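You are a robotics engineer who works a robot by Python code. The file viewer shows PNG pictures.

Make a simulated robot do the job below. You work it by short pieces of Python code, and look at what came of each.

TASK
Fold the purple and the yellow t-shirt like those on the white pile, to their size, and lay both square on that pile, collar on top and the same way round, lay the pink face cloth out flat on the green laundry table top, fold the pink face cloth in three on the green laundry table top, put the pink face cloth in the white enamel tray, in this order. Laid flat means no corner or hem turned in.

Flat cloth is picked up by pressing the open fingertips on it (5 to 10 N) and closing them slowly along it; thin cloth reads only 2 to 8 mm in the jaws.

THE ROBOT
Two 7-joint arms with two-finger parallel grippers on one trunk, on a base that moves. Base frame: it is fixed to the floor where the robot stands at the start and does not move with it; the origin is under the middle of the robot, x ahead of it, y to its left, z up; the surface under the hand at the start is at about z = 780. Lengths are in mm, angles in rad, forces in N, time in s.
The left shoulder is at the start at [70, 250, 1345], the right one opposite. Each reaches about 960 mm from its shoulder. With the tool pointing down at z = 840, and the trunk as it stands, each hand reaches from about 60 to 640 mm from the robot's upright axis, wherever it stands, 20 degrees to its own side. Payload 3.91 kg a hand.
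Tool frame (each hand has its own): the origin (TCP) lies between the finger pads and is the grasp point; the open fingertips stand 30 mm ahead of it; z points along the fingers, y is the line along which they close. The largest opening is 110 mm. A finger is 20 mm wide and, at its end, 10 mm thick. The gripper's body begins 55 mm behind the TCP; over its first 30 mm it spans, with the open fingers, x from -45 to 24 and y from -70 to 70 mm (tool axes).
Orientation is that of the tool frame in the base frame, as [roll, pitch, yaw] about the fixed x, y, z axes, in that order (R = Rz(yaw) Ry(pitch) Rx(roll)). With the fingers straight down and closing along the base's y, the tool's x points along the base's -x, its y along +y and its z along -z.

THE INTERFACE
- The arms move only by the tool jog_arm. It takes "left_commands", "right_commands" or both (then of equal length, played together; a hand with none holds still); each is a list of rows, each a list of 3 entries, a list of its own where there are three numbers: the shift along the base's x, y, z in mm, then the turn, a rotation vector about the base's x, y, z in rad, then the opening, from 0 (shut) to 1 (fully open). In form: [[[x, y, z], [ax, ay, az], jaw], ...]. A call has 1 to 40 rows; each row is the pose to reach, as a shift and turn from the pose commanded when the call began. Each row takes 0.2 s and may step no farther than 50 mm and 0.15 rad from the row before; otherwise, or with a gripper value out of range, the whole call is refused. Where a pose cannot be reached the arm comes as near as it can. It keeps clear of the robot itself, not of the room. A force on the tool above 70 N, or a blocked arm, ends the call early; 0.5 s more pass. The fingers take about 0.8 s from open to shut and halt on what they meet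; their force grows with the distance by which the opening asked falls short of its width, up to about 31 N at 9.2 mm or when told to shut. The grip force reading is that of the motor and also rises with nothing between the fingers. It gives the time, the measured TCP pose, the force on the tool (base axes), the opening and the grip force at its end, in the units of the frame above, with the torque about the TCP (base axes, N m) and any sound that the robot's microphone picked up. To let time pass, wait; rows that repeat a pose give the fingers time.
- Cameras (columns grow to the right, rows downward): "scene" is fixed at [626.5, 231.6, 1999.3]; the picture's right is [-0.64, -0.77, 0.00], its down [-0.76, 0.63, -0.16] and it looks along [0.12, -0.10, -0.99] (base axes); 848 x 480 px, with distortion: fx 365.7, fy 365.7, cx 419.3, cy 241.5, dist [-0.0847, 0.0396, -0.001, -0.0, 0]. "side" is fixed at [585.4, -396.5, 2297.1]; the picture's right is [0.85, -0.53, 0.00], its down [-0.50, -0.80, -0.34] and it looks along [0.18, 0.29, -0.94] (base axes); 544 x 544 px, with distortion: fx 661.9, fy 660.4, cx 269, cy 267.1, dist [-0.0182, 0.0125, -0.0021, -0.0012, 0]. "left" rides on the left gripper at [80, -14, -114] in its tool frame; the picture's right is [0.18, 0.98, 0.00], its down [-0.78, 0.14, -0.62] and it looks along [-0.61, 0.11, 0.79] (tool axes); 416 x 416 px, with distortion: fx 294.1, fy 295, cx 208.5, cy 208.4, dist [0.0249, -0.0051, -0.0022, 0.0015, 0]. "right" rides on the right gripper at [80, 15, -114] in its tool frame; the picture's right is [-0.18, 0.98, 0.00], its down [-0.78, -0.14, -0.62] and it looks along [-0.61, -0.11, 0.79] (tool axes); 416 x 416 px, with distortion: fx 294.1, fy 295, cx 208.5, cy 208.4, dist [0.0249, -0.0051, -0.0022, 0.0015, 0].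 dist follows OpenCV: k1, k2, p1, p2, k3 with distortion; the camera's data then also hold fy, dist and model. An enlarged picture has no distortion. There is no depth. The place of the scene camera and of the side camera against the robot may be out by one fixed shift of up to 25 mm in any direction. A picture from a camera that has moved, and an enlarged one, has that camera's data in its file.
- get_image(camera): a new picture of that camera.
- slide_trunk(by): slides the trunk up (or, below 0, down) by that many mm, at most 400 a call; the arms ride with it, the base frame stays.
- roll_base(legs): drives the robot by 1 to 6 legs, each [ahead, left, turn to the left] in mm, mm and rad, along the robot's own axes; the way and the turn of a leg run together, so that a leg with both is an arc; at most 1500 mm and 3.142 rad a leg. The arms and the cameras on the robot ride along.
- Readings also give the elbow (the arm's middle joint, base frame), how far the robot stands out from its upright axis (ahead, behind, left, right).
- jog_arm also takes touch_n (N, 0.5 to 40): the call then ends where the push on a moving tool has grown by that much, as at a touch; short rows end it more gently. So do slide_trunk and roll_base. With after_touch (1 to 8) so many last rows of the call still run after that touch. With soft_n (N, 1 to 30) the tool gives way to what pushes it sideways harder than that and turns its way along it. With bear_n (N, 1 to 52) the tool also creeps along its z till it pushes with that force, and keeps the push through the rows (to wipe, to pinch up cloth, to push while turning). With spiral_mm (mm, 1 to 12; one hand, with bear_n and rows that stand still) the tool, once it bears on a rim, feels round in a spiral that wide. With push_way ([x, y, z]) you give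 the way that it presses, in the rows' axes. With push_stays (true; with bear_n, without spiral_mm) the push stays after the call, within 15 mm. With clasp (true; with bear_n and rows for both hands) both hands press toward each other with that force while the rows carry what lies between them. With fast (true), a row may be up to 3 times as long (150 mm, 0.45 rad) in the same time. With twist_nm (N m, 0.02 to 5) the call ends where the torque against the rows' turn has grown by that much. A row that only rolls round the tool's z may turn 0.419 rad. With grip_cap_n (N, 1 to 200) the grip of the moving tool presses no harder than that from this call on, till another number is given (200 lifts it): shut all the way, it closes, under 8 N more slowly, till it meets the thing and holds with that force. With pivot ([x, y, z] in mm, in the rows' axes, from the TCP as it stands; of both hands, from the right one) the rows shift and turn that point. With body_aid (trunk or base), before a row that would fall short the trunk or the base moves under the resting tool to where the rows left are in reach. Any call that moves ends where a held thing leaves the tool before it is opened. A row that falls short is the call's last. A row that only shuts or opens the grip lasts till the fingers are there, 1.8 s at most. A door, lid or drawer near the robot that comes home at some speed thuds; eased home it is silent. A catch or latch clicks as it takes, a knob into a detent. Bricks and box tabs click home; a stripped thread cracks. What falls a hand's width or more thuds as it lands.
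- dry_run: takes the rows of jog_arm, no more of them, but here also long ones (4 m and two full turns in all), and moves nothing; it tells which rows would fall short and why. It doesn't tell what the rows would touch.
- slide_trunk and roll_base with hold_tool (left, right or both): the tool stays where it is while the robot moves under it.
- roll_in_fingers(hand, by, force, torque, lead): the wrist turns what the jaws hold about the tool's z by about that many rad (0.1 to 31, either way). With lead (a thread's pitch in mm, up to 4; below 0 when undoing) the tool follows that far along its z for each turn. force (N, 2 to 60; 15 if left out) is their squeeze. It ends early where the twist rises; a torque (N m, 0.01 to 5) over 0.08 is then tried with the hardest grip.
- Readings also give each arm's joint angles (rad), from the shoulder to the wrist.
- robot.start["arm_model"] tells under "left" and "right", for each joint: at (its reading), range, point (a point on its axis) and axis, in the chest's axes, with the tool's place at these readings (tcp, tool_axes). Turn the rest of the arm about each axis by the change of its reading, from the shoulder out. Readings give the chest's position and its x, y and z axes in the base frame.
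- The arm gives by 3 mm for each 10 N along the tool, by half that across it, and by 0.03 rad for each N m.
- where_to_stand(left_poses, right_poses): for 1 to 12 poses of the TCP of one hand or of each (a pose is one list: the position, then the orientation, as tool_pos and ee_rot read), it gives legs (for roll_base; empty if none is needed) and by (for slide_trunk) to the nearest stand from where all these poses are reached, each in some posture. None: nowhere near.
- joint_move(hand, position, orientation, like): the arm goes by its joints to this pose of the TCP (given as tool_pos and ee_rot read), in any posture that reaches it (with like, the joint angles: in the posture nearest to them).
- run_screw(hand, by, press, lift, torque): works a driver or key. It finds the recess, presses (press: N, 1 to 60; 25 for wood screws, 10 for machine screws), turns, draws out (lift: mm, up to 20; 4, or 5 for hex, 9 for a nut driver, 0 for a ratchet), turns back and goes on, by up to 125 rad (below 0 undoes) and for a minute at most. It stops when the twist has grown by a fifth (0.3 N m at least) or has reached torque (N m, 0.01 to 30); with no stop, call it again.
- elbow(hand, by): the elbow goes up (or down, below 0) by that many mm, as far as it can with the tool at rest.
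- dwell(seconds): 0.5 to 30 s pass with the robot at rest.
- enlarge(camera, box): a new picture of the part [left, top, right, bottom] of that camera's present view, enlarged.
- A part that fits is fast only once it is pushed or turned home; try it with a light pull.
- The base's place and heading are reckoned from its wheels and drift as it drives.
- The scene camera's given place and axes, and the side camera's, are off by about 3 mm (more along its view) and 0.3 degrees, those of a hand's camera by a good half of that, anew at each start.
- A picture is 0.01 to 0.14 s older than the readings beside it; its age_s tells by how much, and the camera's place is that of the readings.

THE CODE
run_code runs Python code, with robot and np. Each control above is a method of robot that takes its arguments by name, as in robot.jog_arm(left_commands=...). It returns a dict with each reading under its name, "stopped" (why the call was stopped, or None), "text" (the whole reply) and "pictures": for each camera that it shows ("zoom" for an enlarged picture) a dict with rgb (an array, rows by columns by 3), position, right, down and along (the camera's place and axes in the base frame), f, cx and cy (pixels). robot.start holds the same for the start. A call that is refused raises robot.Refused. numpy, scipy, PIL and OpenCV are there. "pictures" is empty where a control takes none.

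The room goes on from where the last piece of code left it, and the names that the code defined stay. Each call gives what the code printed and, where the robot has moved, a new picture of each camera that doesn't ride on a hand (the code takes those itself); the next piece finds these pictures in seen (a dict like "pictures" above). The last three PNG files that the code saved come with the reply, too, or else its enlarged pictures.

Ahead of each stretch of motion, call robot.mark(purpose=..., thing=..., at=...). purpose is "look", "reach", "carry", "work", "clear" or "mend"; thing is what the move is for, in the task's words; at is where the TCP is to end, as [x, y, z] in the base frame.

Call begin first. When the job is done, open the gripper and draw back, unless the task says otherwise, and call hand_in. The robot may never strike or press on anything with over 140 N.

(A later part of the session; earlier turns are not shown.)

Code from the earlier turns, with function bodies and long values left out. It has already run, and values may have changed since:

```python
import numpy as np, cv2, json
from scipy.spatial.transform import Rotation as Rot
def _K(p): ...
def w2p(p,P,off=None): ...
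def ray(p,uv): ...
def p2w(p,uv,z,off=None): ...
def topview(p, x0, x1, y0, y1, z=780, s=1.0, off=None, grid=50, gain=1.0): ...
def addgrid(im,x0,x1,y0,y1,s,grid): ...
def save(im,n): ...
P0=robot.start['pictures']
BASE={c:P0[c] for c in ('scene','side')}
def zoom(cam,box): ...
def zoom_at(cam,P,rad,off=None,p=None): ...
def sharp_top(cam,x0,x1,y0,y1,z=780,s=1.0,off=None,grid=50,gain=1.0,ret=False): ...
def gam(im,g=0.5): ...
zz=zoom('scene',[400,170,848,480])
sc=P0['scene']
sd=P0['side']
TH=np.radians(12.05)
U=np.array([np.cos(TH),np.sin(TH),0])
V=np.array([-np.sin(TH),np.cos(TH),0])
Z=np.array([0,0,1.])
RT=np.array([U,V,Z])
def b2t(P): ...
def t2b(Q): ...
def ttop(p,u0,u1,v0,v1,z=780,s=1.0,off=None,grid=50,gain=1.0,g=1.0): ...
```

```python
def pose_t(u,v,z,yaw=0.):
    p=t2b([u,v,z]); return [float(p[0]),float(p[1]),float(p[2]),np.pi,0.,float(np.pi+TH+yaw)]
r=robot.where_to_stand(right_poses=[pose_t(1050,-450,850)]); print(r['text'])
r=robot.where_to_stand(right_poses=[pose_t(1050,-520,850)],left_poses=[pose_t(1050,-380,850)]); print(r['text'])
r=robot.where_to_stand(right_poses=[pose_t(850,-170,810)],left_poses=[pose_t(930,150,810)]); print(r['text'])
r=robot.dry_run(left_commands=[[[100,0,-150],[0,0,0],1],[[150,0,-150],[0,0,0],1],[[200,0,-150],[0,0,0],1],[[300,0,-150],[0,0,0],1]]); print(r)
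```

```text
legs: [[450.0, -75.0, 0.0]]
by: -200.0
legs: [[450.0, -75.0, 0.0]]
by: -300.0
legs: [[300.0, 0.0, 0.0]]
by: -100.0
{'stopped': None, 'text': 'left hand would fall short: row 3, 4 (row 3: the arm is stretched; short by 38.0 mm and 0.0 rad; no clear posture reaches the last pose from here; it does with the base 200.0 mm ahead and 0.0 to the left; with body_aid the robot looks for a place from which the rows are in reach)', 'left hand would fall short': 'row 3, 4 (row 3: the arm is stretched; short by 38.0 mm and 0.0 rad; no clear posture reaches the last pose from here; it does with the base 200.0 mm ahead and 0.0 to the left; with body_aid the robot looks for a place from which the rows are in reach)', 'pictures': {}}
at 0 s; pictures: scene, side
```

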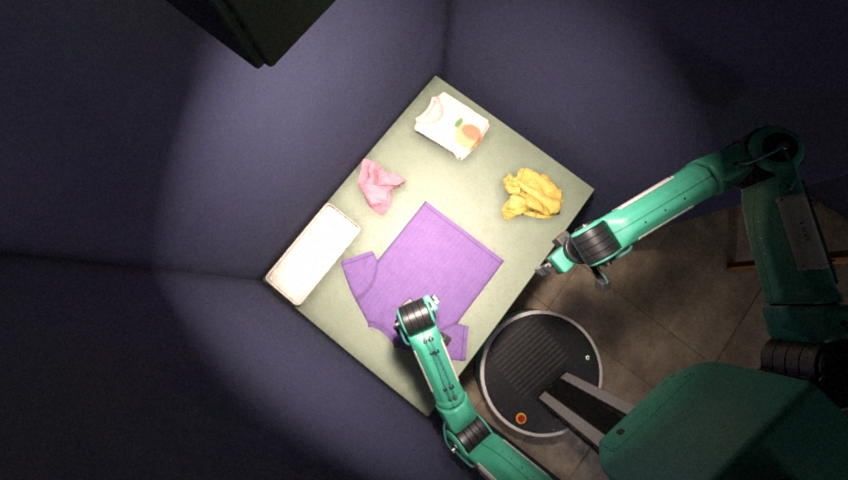

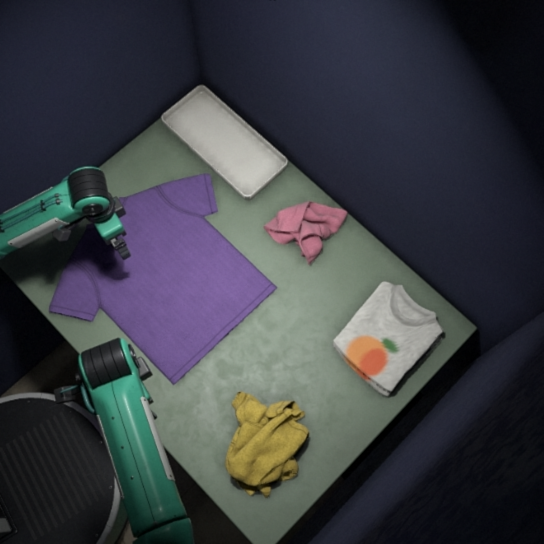

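```python
zz=zoom('side',[300,300,520,520]); save(cv2.resize(gam(zz['rgb'],0.4),None,fx=1.7,fy=1.7),'a.png')
zz=zoom('side',[0,260,200,460]); save(cv2.resize(gam(zz['rgb'],0.4),None,fx=1.7,fy=1.7),'b.png')
zz=zoom('right',[0,0,300,150]); save(cv2.resize(gam(zz['rgb'],0.4),None,fx=2,fy=2),'c.png')
```

```text
at 0 s; pictures: a.png, b.png, c.png
```

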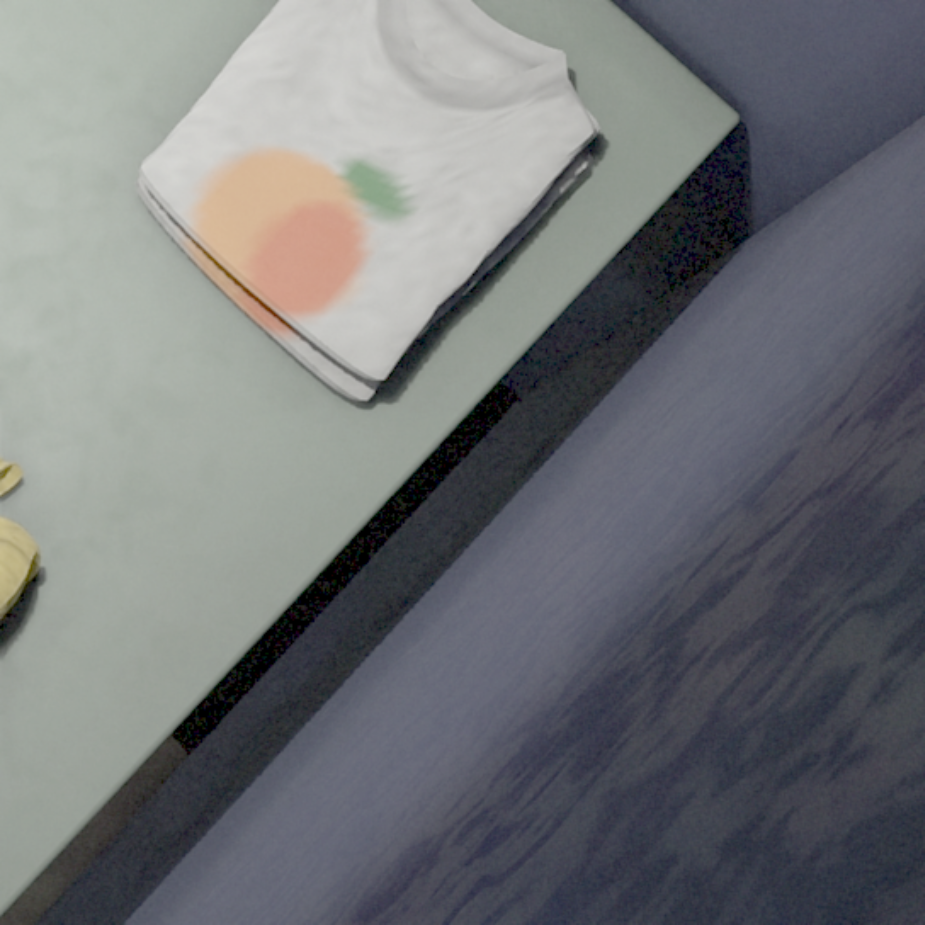

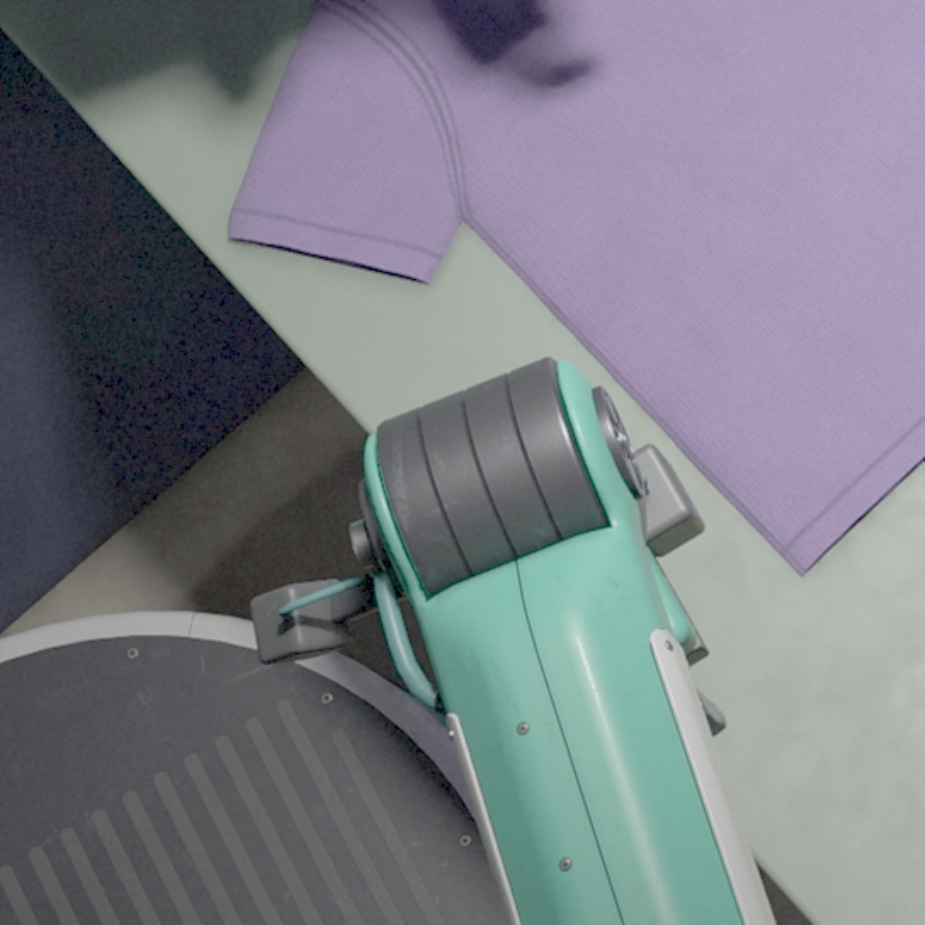

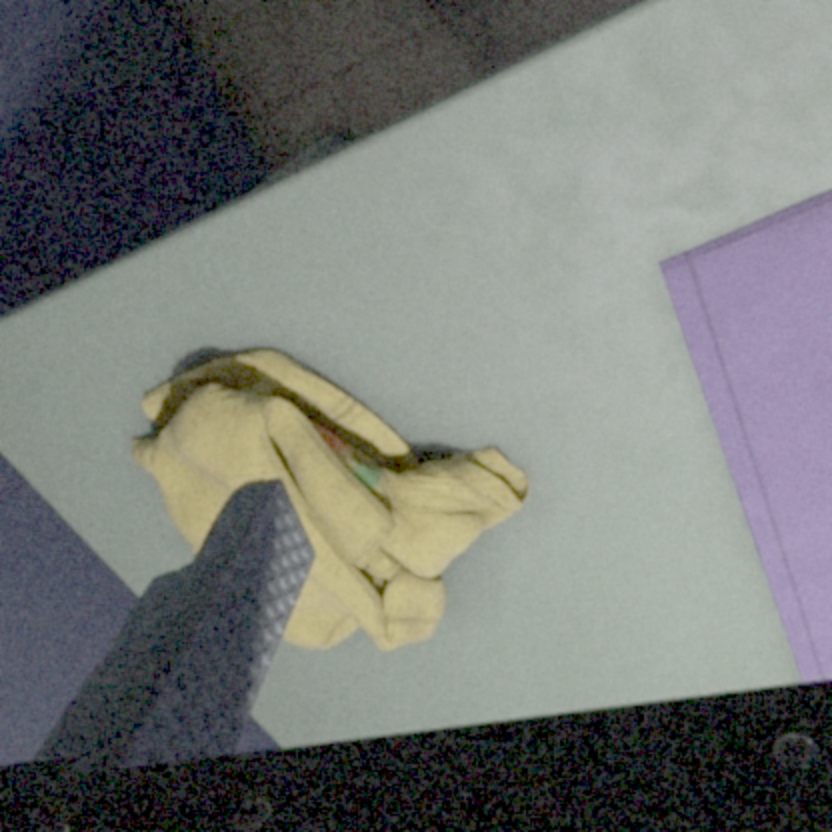

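```python
AM=robot.start['arm_model']
def fk_chest(hand,q):
    m=AM[hand]; R=np.eye(3); t=np.zeros(3); pts=[]; axs=[]
    for i in range(7):
        p=np.array(m['point'][i]); a=np.array(m['axis'][i]); a=a/np.linalg.norm(a)
        pts.append(R@p+t); axs.append(R@a)
        Ri=Rot.from_rotvec(a*(q[i]-m['at'][i])).as_matrix()
        t=t+R@(p-Ri@p); R=R@Ri
    return R@np.array(m['tcp'])+t, R@np.array(m['tool_axes']).T, np.array(pts), np.array(axs)
for h in ('left','right'):
    p,R,pts,axs=fk_chest(h,np.zeros(7)); print(h,p.round(0),'\n',R.round(2),'\n',np.c_[pts.round(0),axs.round(2)])
    p,R,pts,axs=fk_chest(h,robot.start[h+'_joint angles'])
    C=np.array(robot.start['chest axes']).T; c=np.array(robot.start['chest position'])
    print(C@p+c, robot.start[h+'_tool_pos'], b2t(pts@C.T+c).round(0))
```

```text
left [  68.  250. -959.] 
 [[-1. -0.  0.]
 [-0.  1. -0.]
 [-0. -0. -1.]] 
 [[  65.  174.    1.    0.   -1.    0.]
 [  65.  250.    1.    1.   -0.    0.]
 [  65.  250. -119.   -0.    0.    1.]
 [  86.  250. -399.   -0.   -1.    0.]
 [  67.  250. -518.   -0.    0.    1.]
 [  68.  250. -769.    0.   -1.    0.]
 [  68.  250. -824.   -0.    0.    1.]]
[595.52517819 249.60148157 965.97084229] [599.9, 249.4, 963.3] [[ 105.  156. 1345.]
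 [ 120.  230. 1345.]
 [ 180.  248. 1243.]
 [ 334.  281. 1011.]
 [ 437.  231. 1046.]
 [ 634.  120. 1156.]
 [ 634.  120. 1101.]]
right [  68. -250. -959.] 
 [[-1. -0.  0.]
 [-0.  1. -0.]
 [-0. -0. -1.]] 
 [[  65. -174.    1.    0.   -1.    0.]
 [  65. -250.    1.   -1.   -0.   -0.]
 [  65. -250. -119.    0.   -0.   -1.]
 [  86. -250. -399.    0.   -1.    0.]
 [  67. -250. -518.    0.   -0.   -1.]
 [  68. -250. -769.    0.   -1.    0.]
 [  68. -250. -824.    0.   -0.   -1.]]
[ 485.95711547 -120.13803829 1113.02869487] [489.6, -119.9, 1110.6] [[  32. -185. 1345.]
 [  16. -259. 1345.]
 [  93. -351. 1343.]
 [ 289. -552. 1337.]
 [ 352. -451. 1325.]
 [ 448. -219. 1303.]
 [ 449. -219. 1248.]]
at 0 s; pictures: none, as the robot has not moved
```

```python
def Rof(rpy): return Rot.from_euler('xyz',rpy).as_matrix()
def finger_pts(st,hand):
    R=Rof(st[hand+'_ee_rot']); p=np.array(st[hand+'_tool_pos']); w=st[hand+'_width']/2
    out=[]
    for s in (1,-1):
        out.append([p+R@np.array([x,s*y,30]) for x,y in ((10,w),(10,w+10),(-10,w+10),(-10,w))])
    return np.array(out)
def draw_f(zz,st,hand,off=None,k=1.5,g=0.6):
    im=cv2.resize(gam(zz['rgb'],g),None,fx=k,fy=k,interpolation=cv2.INTER_CUBIC)
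    for q in finger_pts(st,hand):
        uv=(w2p(zz,q,off)+.5)*k-.5; cv2.polylines(im,[np.round(uv*16).astype(np.int32)],True,(255,255,0),1,cv2.LINE_AA,4)
    return im
S=robot.start
zA=zoom_at('side',np.array(S['left_tool_pos']),100); save(draw_f(zA,S,'left'),'a.png')
zB=zoom_at('scene',np.array(S['left_tool_pos']),110); save(draw_f(zB,S,'left'),'b.png')
zC=zoom_at('scene',np.array(S['right_tool_pos']),110); save(draw_f(zC,S,'right'),'c.png')
```

```text
at 0 s; pictures: a.png, b.png, c.png
```

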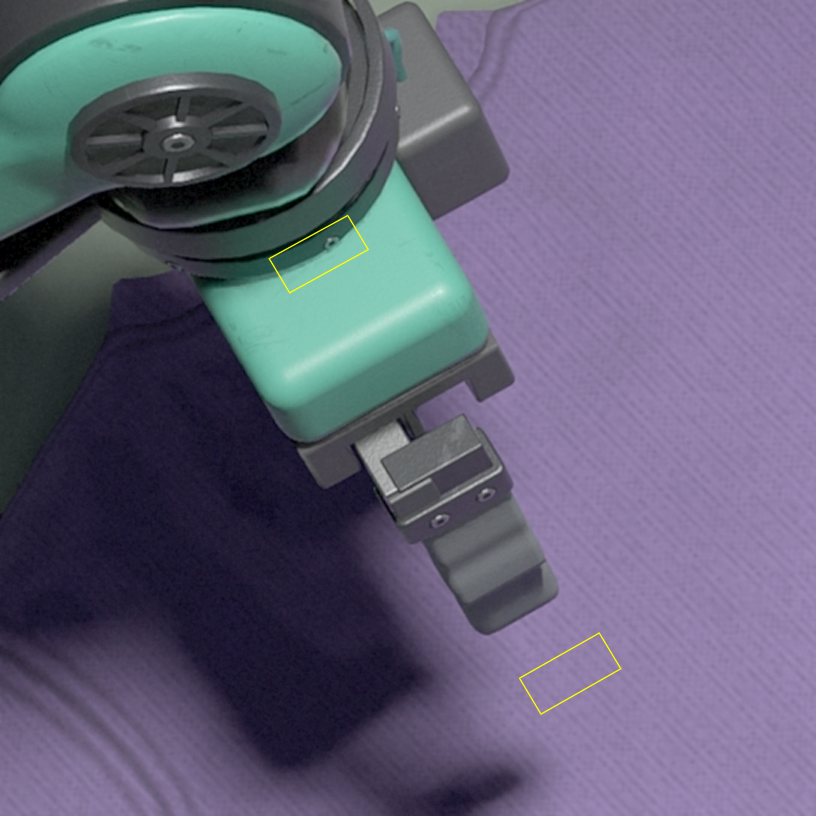

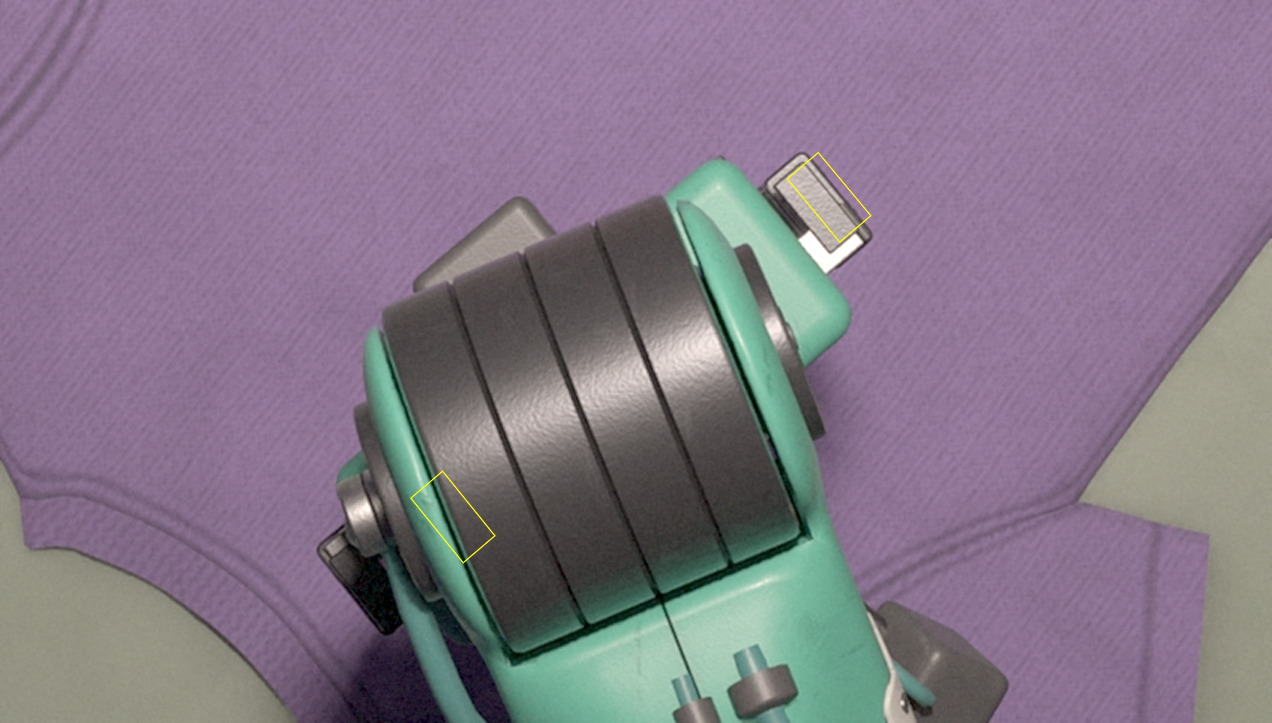

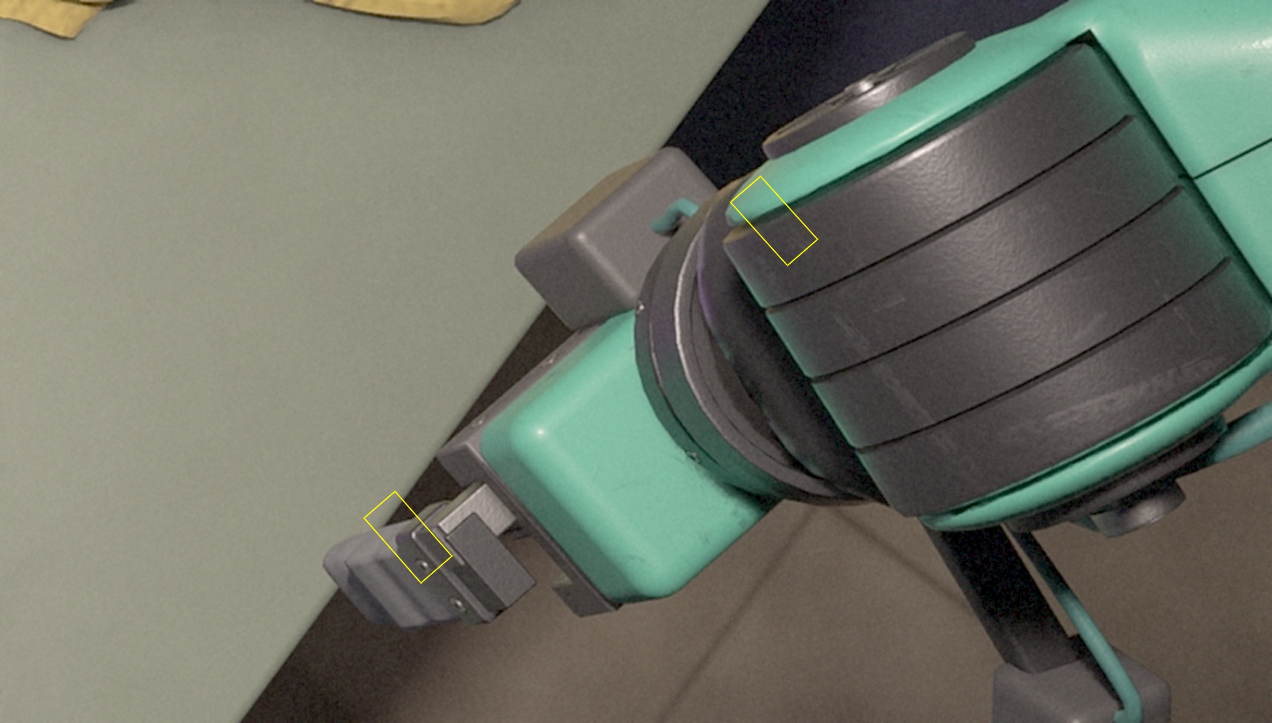

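```python
OFF={'scene':np.array([1,-7,22.]),'side':np.array([5,-29,20.])}
def stop(cam,u0,u1,v0,v1,z=780,s=1.0,grid=50,g=0.8,gain=1.0,ret=False):
    p=BASE[cam]; off=OFF[cam]
    uv=w2p(p,t2b(np.array([[x,y,z] for x in (u0,u1) for y in (v0,v1)])),off)
    H,W=p['rgb'].shape[:2]
    box=[max(0,uv[:,0].min()-2),max(0,uv[:,1].min()-2),min(W,uv[:,0].max()+2),min(H,uv[:,1].max()+2)]
    zz=zoom(cam,box)
    im=ttop(zz,u0,u1,v0,v1,z,s,off,grid,gain,g)
    return (im,zz) if ret else im
a=stop('side',380,980,-230,330,s=1.4); b=stop('scene',380,980,-230,330,s=1.4)
save(np.hstack([a,b]),'a.png')
a,zp_side=stop('side',800,1120,-600,-310,z=810,s=2.6,grid=20,ret=True); b,zp_scene=stop('scene',800,1120,-600,-310,z=810,s=2.6,grid=20,ret=True)
save(np.hstack([a,b]),'b.png')
```

```text
at 0 s; pictures: a.png, b.png
```

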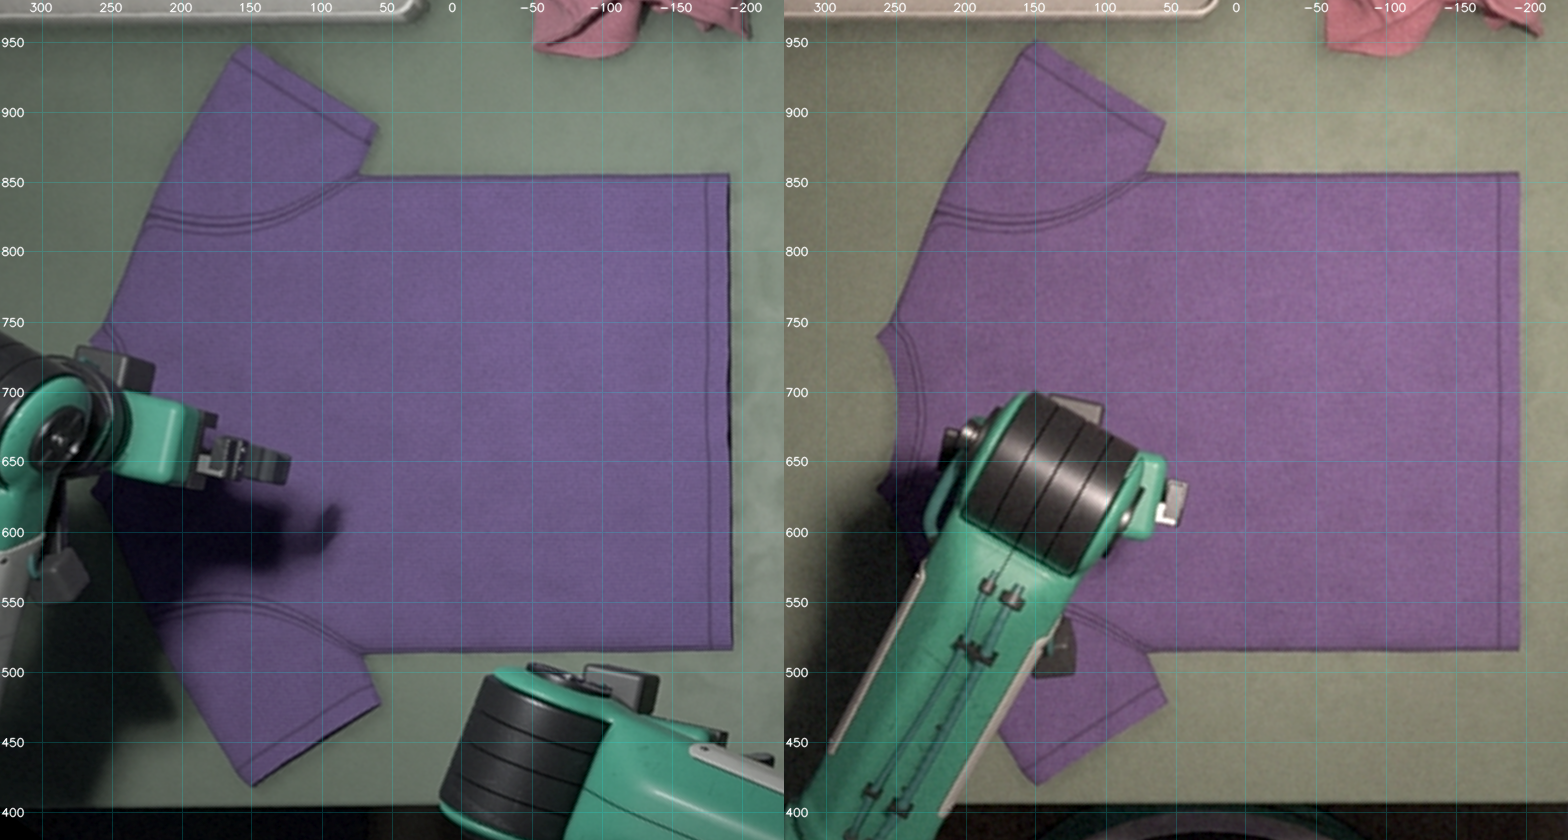

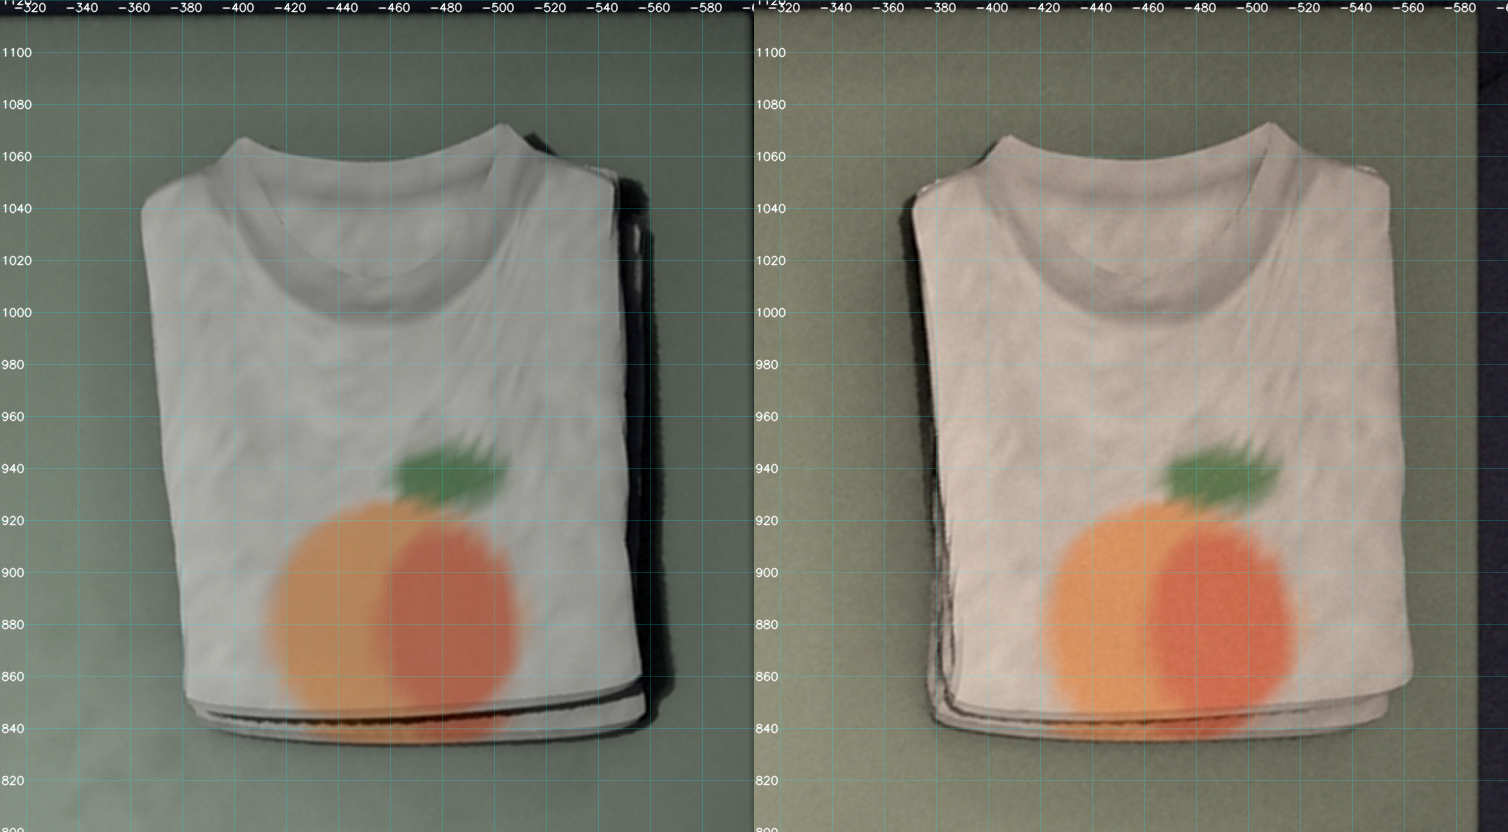

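```python
ST=dict(robot.start)
def upd(r):
    for k,v in r.items():
        if k not in('pictures',): ST[k]=v
    return r
def chest(st=None):
    st=st or ST
    return np.array(st['chest axes']).T, np.array(st['chest position'])
def fk(hand,q,Cc=None):
    C,c=Cc or chest(); p,R,pts,axs=fk_chest(hand,q)
    return C@p+c, C@R, pts@C.T+c, axs@C.T
def ik(hand,p,R,q0,Cc=None,it=60,qref=None,kn=0.0):
    q=np.array(q0,float); rg=np.array(AM[hand]['range'])
    for i in range(it):
        pp,RR,pts,axs=fk(hand,q,Cc)
        e=np.r_[(p-pp)/300,Rot.from_matrix(R@RR.T).as_rotvec()]
        if np.linalg.norm(e)<1e-4 and (qref is None or i>it//2): break
        J=np.r_[np.cross(axs,pp-pts).T/300,axs.T]
        Ji=J.T@np.linalg.inv(J@J.T+1e-3*np.eye(6))
        dq=Ji@e
        if qref is not None and i<it//2: dq+=(np.eye(7)-Ji@J)@(kn*(qref-q))
        m=np.abs(dq).max()
        if m>0.3: dq*=0.3/m
        q=np.clip(q+dq,rg[:,0]+0.02,rg[:,1]-0.02)
    pp,RR,pts,axs=fk(hand,q,Cc)
    return q,np.linalg.norm(p-pp),np.linalg.norm(Rot.from_matrix(R@RR.T).as_rotvec()),pts
R0=np.diag([-1.,1,-1])
def Rt(yaw=0,pitch=0,roll=0,th=None):
    # table-frame tool orientation (deg): yaw about z, pitch>0: fingers point to the tool's forward side, roll>0: fingers lean to +y(left)
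    th=TH if th is None else th
    return Rot.from_euler('z',th+np.radians(yaw)).as_matrix()@Rot.from_euler('y',-np.radians(pitch)).as_matrix()@Rot.from_euler('x',np.radians(roll)).as_matrix()@R0
print(Rt(0,20,0,0)[:,2],Rt(0,0,20,0)[:,2])
qlike=np.array([0.1,0.25,-0.5,1.8,0.3,-1.6,0.0])
pR=np.array([444,-58,900.]); RR=Rt(0,20,0,0)
for q3 in (-0.3,-0.6,-0.9):
    ql=qlike.copy(); ql[2]=q3
    q,e1,e2,pts=ik('right',pR,RR,ql); print(q.round(2),round(e1,1),round(e2,3),b2t(pts[3]).round(0))
q,_,_,_=ik('right',pR,RR,qlike)
q0=np.array(ST['right_joint angles'])
for a in np.linspace(0,1,11):
    p,R,pts,_=fk('right',q0+(q-q0)*a); print(round(a,1),b2t(p).round(0),R[:,2].round(2),b2t(pts[3]).round(0))
# wall lines from the floor
print(b2t(p2w(zz if False else BASE['side'],[[343,474],[423,392]],0,OFF['side'])).round(0))
print(b2t(p2w(BASE['side'],[[10,385],[60,345]],0,OFF['side'])).round(0))
```

```text
[ 0.34202014  0.         -0.93969262] [ 0.          0.34202014 -0.93969262]
[-0.02 -0.02 -0.53  2.   -0.2  -1.69  0.48] 0.0 0.0 [  30. -243.  945.]
[ 0.02  0.04 -0.59  2.   -0.15 -1.7   0.56] 0.0 0.0 [  40. -271.  946.]
[ 0.07  0.11 -0.66  2.   -0.08 -1.71  0.65] 0.0 0.0 [  53. -300.  949.]
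0.0 [ 450. -219. 1113.] [ 0.01  0.   -1.  ] [ 289. -552. 1337.]
0.1 [ 428. -106. 1110.] [-0.17  0.42 -0.89] [ 302. -533. 1286.]
0.2 [ 413.  -15. 1145.] [-0.28  0.75 -0.6 ] [ 306. -511. 1233.]
0.3 [ 418.   42. 1203.] [-0.26  0.95 -0.2 ] [ 301. -487. 1180.]
0.4 [ 450.   56. 1257.] [-0.05  0.98  0.18] [ 286. -460. 1128.]
0.5 [ 500.   33. 1283.] [0.28 0.87 0.4 ] [ 261. -431. 1079.]
0.6 [ 552.  -15. 1262.] [0.64 0.66 0.39] [ 228. -400. 1036.]
0.7 [ 582.  -71. 1194.] [0.9  0.42 0.14] [ 188. -367. 1000.]
0.8 [ 573. -118. 1094.] [ 0.95  0.2  -0.26] [ 141. -333.  972.]
0.9 [ 518. -145.  987.] [ 0.75  0.05 -0.66] [  90. -297.  954.]
1.0 [ 422. -149.  900.] [ 0.34  0.   -0.94] [  37. -262.  945.]
[[ 737. -640.    0.]
 [1137. -646.    0.]]
[[118. 381.   0.]
 [334. 372.   0.]]
at 0 s; pictures: none, as the robot has not moved
```

```python
def rpy(R): return [float(a) for a in Rot.from_matrix(R).as_euler('xyz')]
def L(a): return [float(x) for x in a]
def show(r=None):
    s=ST
    for h in ('left','right'):
        R=RT@Rof(s[h+'_ee_rot']); p=np.array(s[h+'_tool_pos']); tip=b2t(p)+30*R[:,2]
        print(h[0].upper(),'tip',tip.round(1),'z',R[:,2].round(2),'y',R[:,1].round(2),'w',s[h+'_width'],'F',b2t(s[h+'_wrist_force']).round(1),'g',s[h+'_finger_force'],'elb',b2t(s[h+'_elbow']).round(0),'q',np.round(s[h+'_joint angles'],2))
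    b=s['robot x, y, heading']
    print('t',s['time'],'base',b2t([b[0],b[1],0])[:2].round(0),round(np.degrees(b[2]-TH),1),'chest z',s['chest position'][2],'stopped',s.get('stopped'))
robot.mark(purpose='reach',thing='purple t-shirt',at=L(t2b([527,-165,810])))
r=upd(robot.joint_move(hand='right',position=[444,-58,910],orientation=rpy(Rt(0,20,0,0)),like=[0.07,0.11,-0.66,2.0,-0.08,-1.71,0.65]))
print(r['text']); show()
```

```text
time: 6.1
left_tool_pos: [599.5, 249.8, 963.2]
left_ee_rot: [3.142, -0.003, -3.14]
left_wrist_force: [0.0, -0.1, -0.1]
left_torque: [0.01, -0.01, 0.01]
left_width: 109.9
left_finger_force: 0.0
left_joint angles: [0.487, 0.251, -0.269, 1.621, 0.382, -2.023, 0.305]
left_elbow: [269.0, 343.9, 1010.9]
right_tool_pos: [444.7, -58.3, 910.3]
right_ee_rot: [3.138, 0.352, 3.138]
right_wrist_force: [0.2, -0.1, 0.5]
right_torque: [0.02, 0.05, -0.01]
right_width: 109.9
right_finger_force: 0.1
right_joint angles: [0.066, 0.098, -0.644, 2.028, -0.096, -1.735, 0.634]
right_elbow: [112.1, -277.1, 947.9]
trunk travel left (down, up): [-780.0, 160.0]
robot x, y, heading: [1.7, -3.4, 0.001]
stands out: [650.0, 290.0, 420.0, 350.0]
chest position: [3.8, 0.6, 1345.3]
chest axes: [[1.0, 0.0, -0.0029], [0.0, 1.0, -0.0005], [0.0029, 0.0005, 1.0]]
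L tip [638.3 119.1 933.2] z [-0.  0. -1.] y [ 0.21  0.98 -0.  ] w 109.9 F [-0.  -0.1 -0.1] g 0.0 elb [ 335.  280. 1011.] q [ 0.49  0.25 -0.27  1.62  0.38 -2.02  0.3 ]
R tip [ 432.9 -151.9  882.1] z [ 0.34 -0.07 -0.94] y [0.21 0.98 0.  ] w 109.9 F [ 0.2 -0.1  0.5] g 0.1 elb [  52. -294.  948.] q [ 0.07  0.1  -0.64  2.03 -0.1  -1.74  0.63]
t 6.1 base [ 1. -4.] -12.0 chest z 1345.3 stopped None
at 6 s; pictures: scene, side
```

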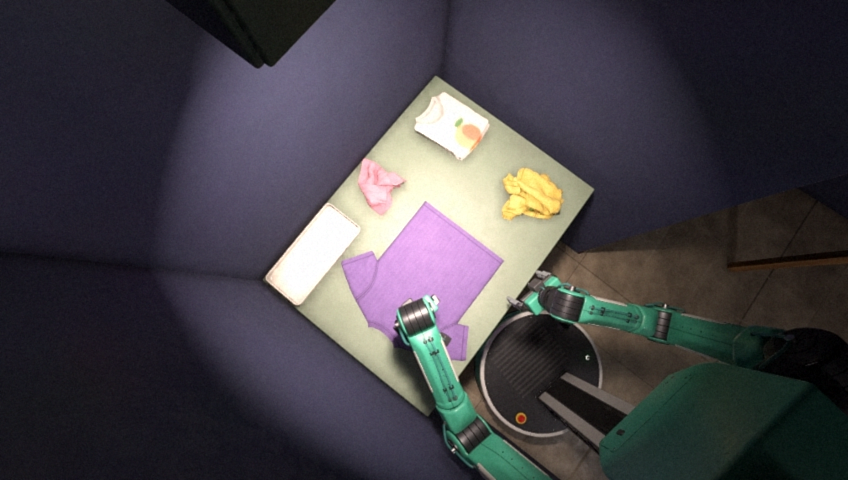

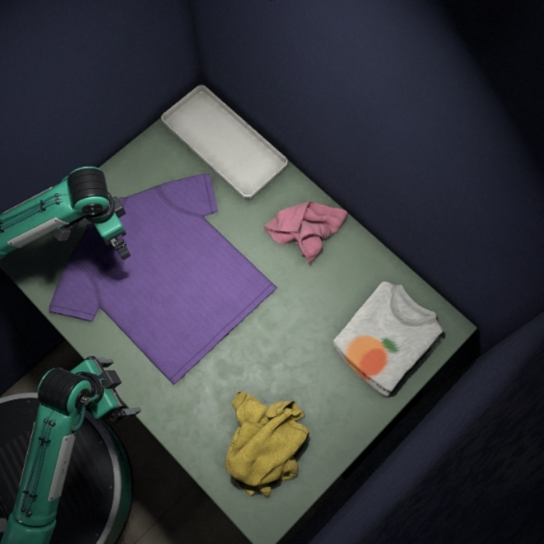

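```python
def img(c): return robot.get_image(camera=c)['pictures'][c]
pr=img('right'); print(b2t(pr['position']))
save(cv2.resize(gam(pr['rgb'],0.45),None,fx=2,fy=2,interpolation=cv2.INTER_CUBIC),'a.png')
zz=zoom('right',[0,0,416,110]); save(cv2.resize(gam(zz['rgb'],0.45),None,fx=2,fy=2),'b.png')
save(ttop(pr,400,900,-500,200,z=780,s=1.4,g=0.7),'c.png')
```

```text
[ 314.37375369 -111.3845725   989.6       ]
at 6 s; pictures: a.png, b.png, c.png
```

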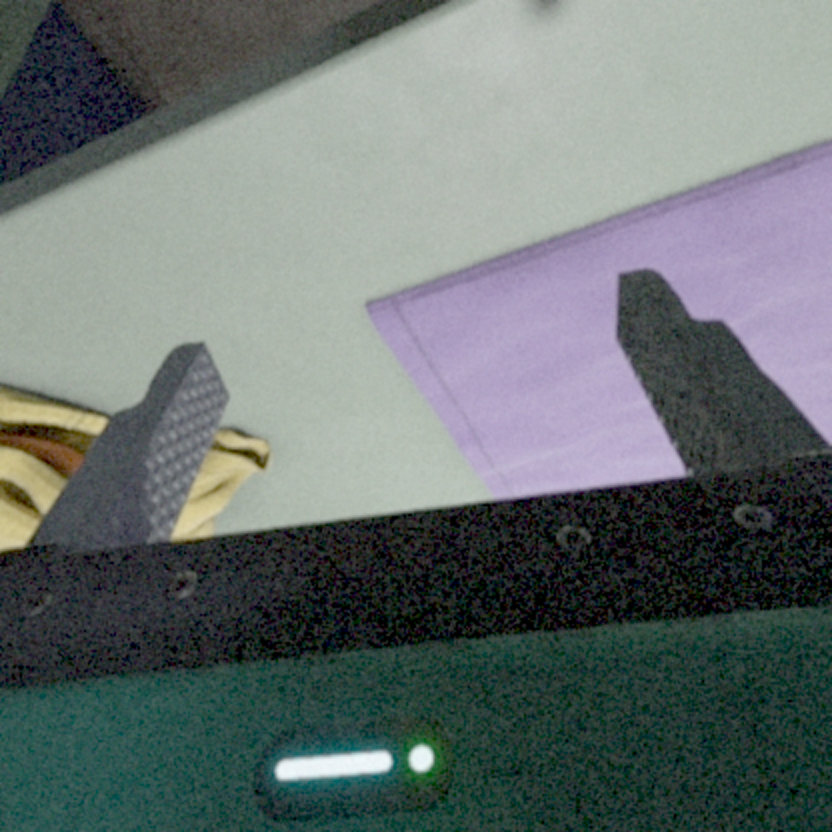

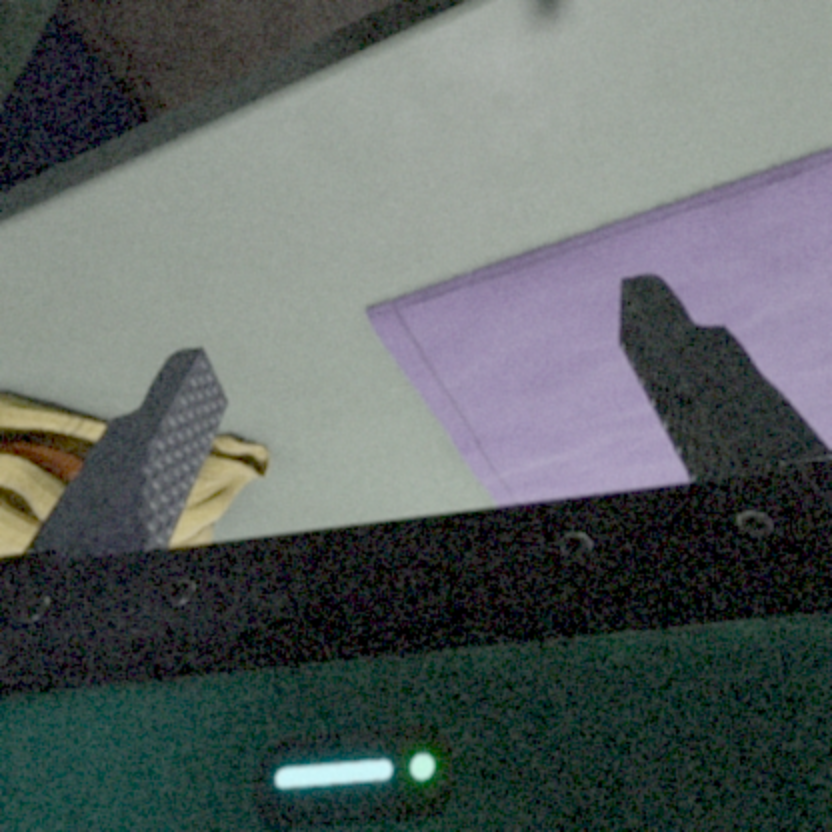

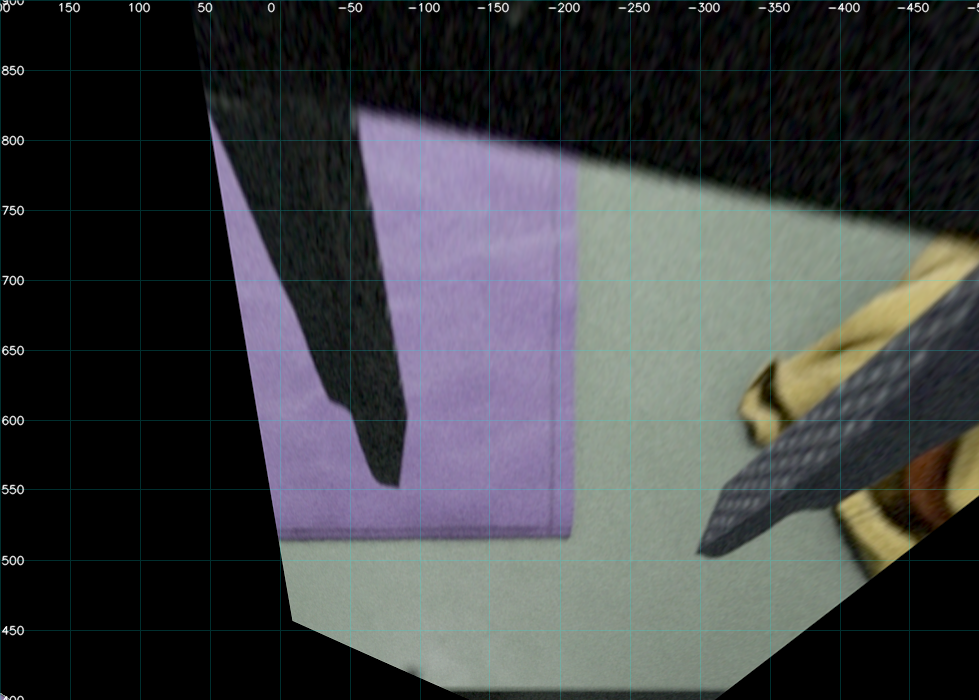

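```python
save(ttop(pr,300,1000,-900,100,z=0,s=0.9,g=0.4,grid=100),'a.png')
def base_leg(u,v,head_deg=0):
    b=ST['robot x, y, heading']; h0=b[2]; h1=TH+np.radians(head_deg); dh=h1-h0
    d=t2b([u,v,0])[:2]-np.array(b[:2])
    d=np.array([[np.cos(h0),np.sin(h0)],[-np.sin(h0),np.cos(h0)]])@d
    if abs(dh)>1e-4:
        A=np.array([[np.sin(dh),-(1-np.cos(dh))],[1-np.cos(dh),np.sin(dh)]])/dh
        d=np.linalg.solve(A,d)
    return [float(d[0]),float(d[1]),float(dh)]
print(base_leg(85,-110),base_leg(230,-110))
```

```text
[94.86721874409832, -97.1355036345131, 0.20931217486531672] [239.33744177938507, -81.96037095677761, 0.20931217486531672]
at 6 s; pictures: a.png
```

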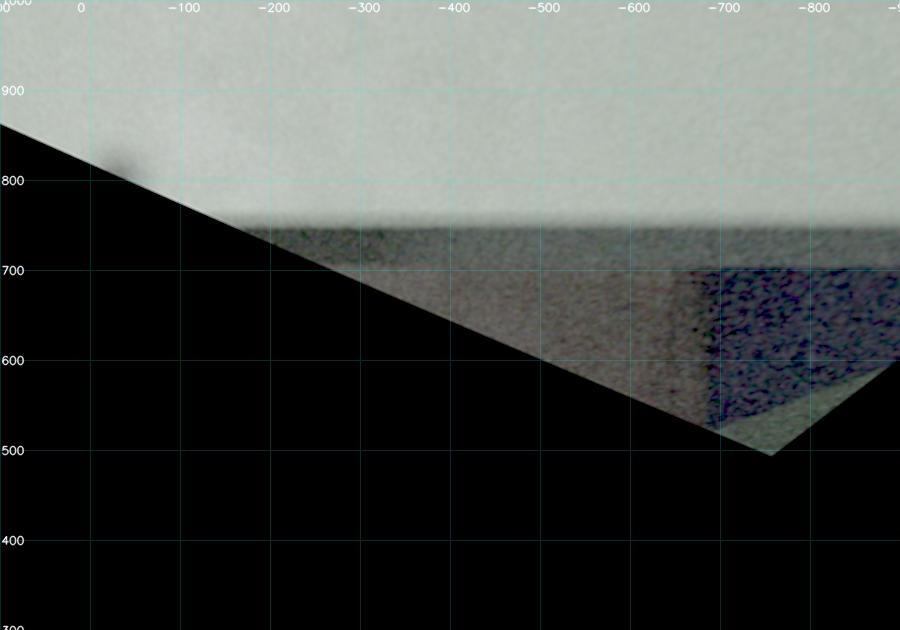

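```python
zA=zoom_at('side',np.array(ST['right_tool_pos']),100,OFF['side']); save(draw_f(zA,ST,'right',OFF['side']),'a.png')
zB=zoom_at('scene',np.array(ST['right_tool_pos']),110,OFF['scene']); save(draw_f(zB,ST,'right',OFF['scene']),'b.png')
save(draw_f(pr,ST,'right',k=2),'c.png')
print({k:v for k,v in pr.items() if k!='rgb'})
```

```text
{'position': array([330.7, -43.3, 989.6]), 'right': array([0.1702, 0.9833, 0.0641]), 'down': array([ 0.5159, -0.1444,  0.8444]), 'along': array([ 0.8396, -0.1107, -0.5318]), 'f': 294.1, 'cx': 208.5, 'cy': 208.4, 'fy': 295.0, 'dist': array([ 0.0249, -0.0051, -0.0022,  0.0015,  0.    ]), 'model': 'radial', 'age_s': 0.04}
at 6 s; pictures: a.png, b.png, c.png
```

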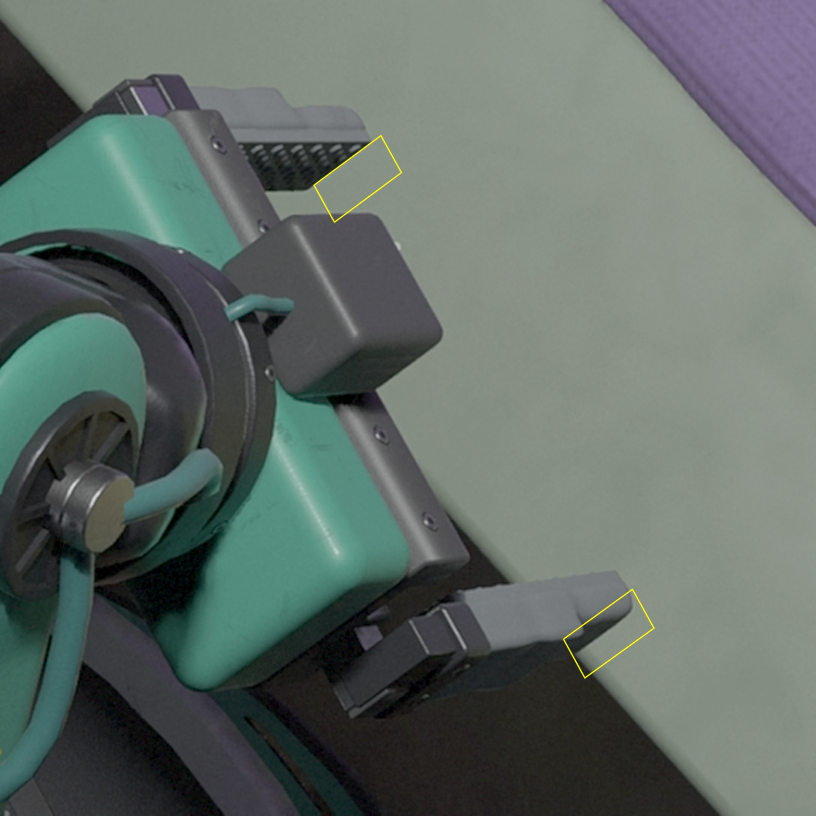

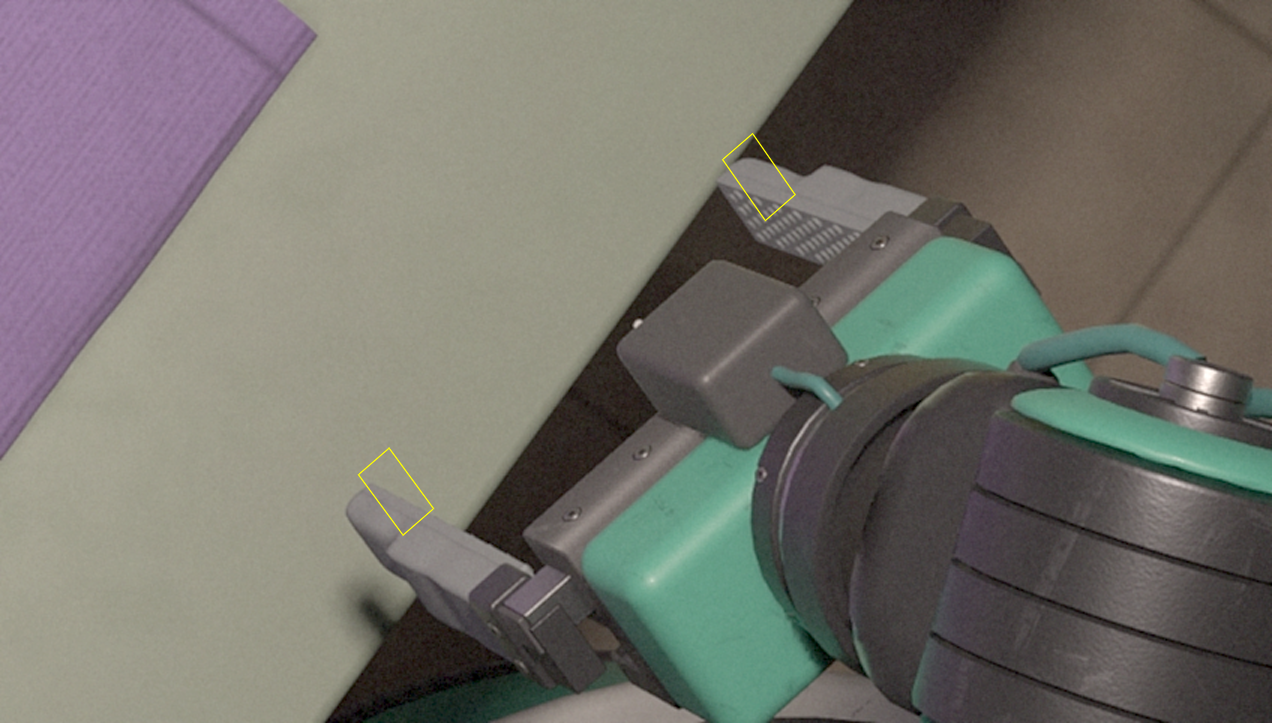

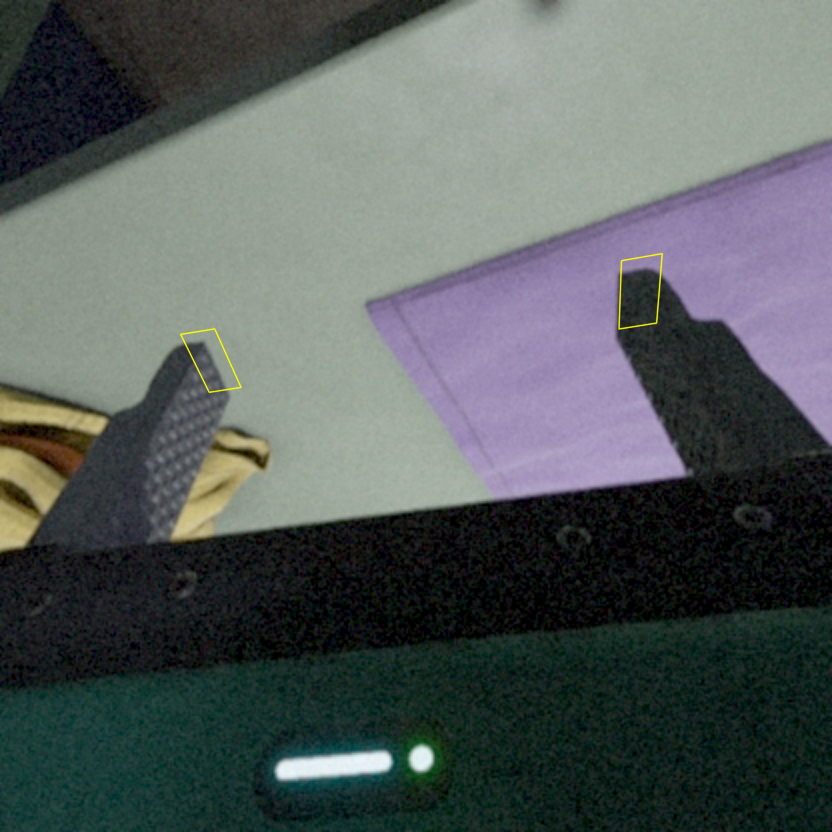

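```python
robot.mark(purpose='reach',thing='purple t-shirt',at=L(t2b([925,140,810])))
r=upd(robot.roll_base(legs=[base_leg(255,-110)]))
print(r['text'][:300]); show()
```

```text
time: 8.2
left_tool_pos: [797.8, 327.5, 964.4]
left_ee_rot: [-3.142, -0.002, -2.915]
left_wrist_force: [-0.3, 0.4, -0.2]
left_torque: [-0.05, -0.04, 0.01]
left_width: 109.9
left_finger_force: 0.1
left_joint angles: [0.485, 0.251, -0.269, 1.627, 0.382, -2.023, 0.305]
left_elbow: [455.9, 346.0, 1010.9
L tip [848.5 153.7 934.4] z [-0.  0. -1.] y [-0.02  1.    0.  ] w 109.9 F [-0.2  0.5 -0.2] g 0.1 elb [ 518.  243. 1011.] q [ 0.48  0.25 -0.27  1.63  0.38 -2.02  0.3 ]
R tip [ 709.1 -156.8  883.1] z [ 0.35  0.01 -0.94] y [-0.01  1.    0.  ] w 109.9 F [ 0.3 -0.1  0.4] g 0.1 elb [ 371. -382.  948.] q [ 0.06  0.1  -0.65  2.03 -0.1  -1.74  0.63]
t 8.2 base [ 255. -103.] 0.8 chest z 1345.3 stopped None
at 8 s; pictures: scene, side
```

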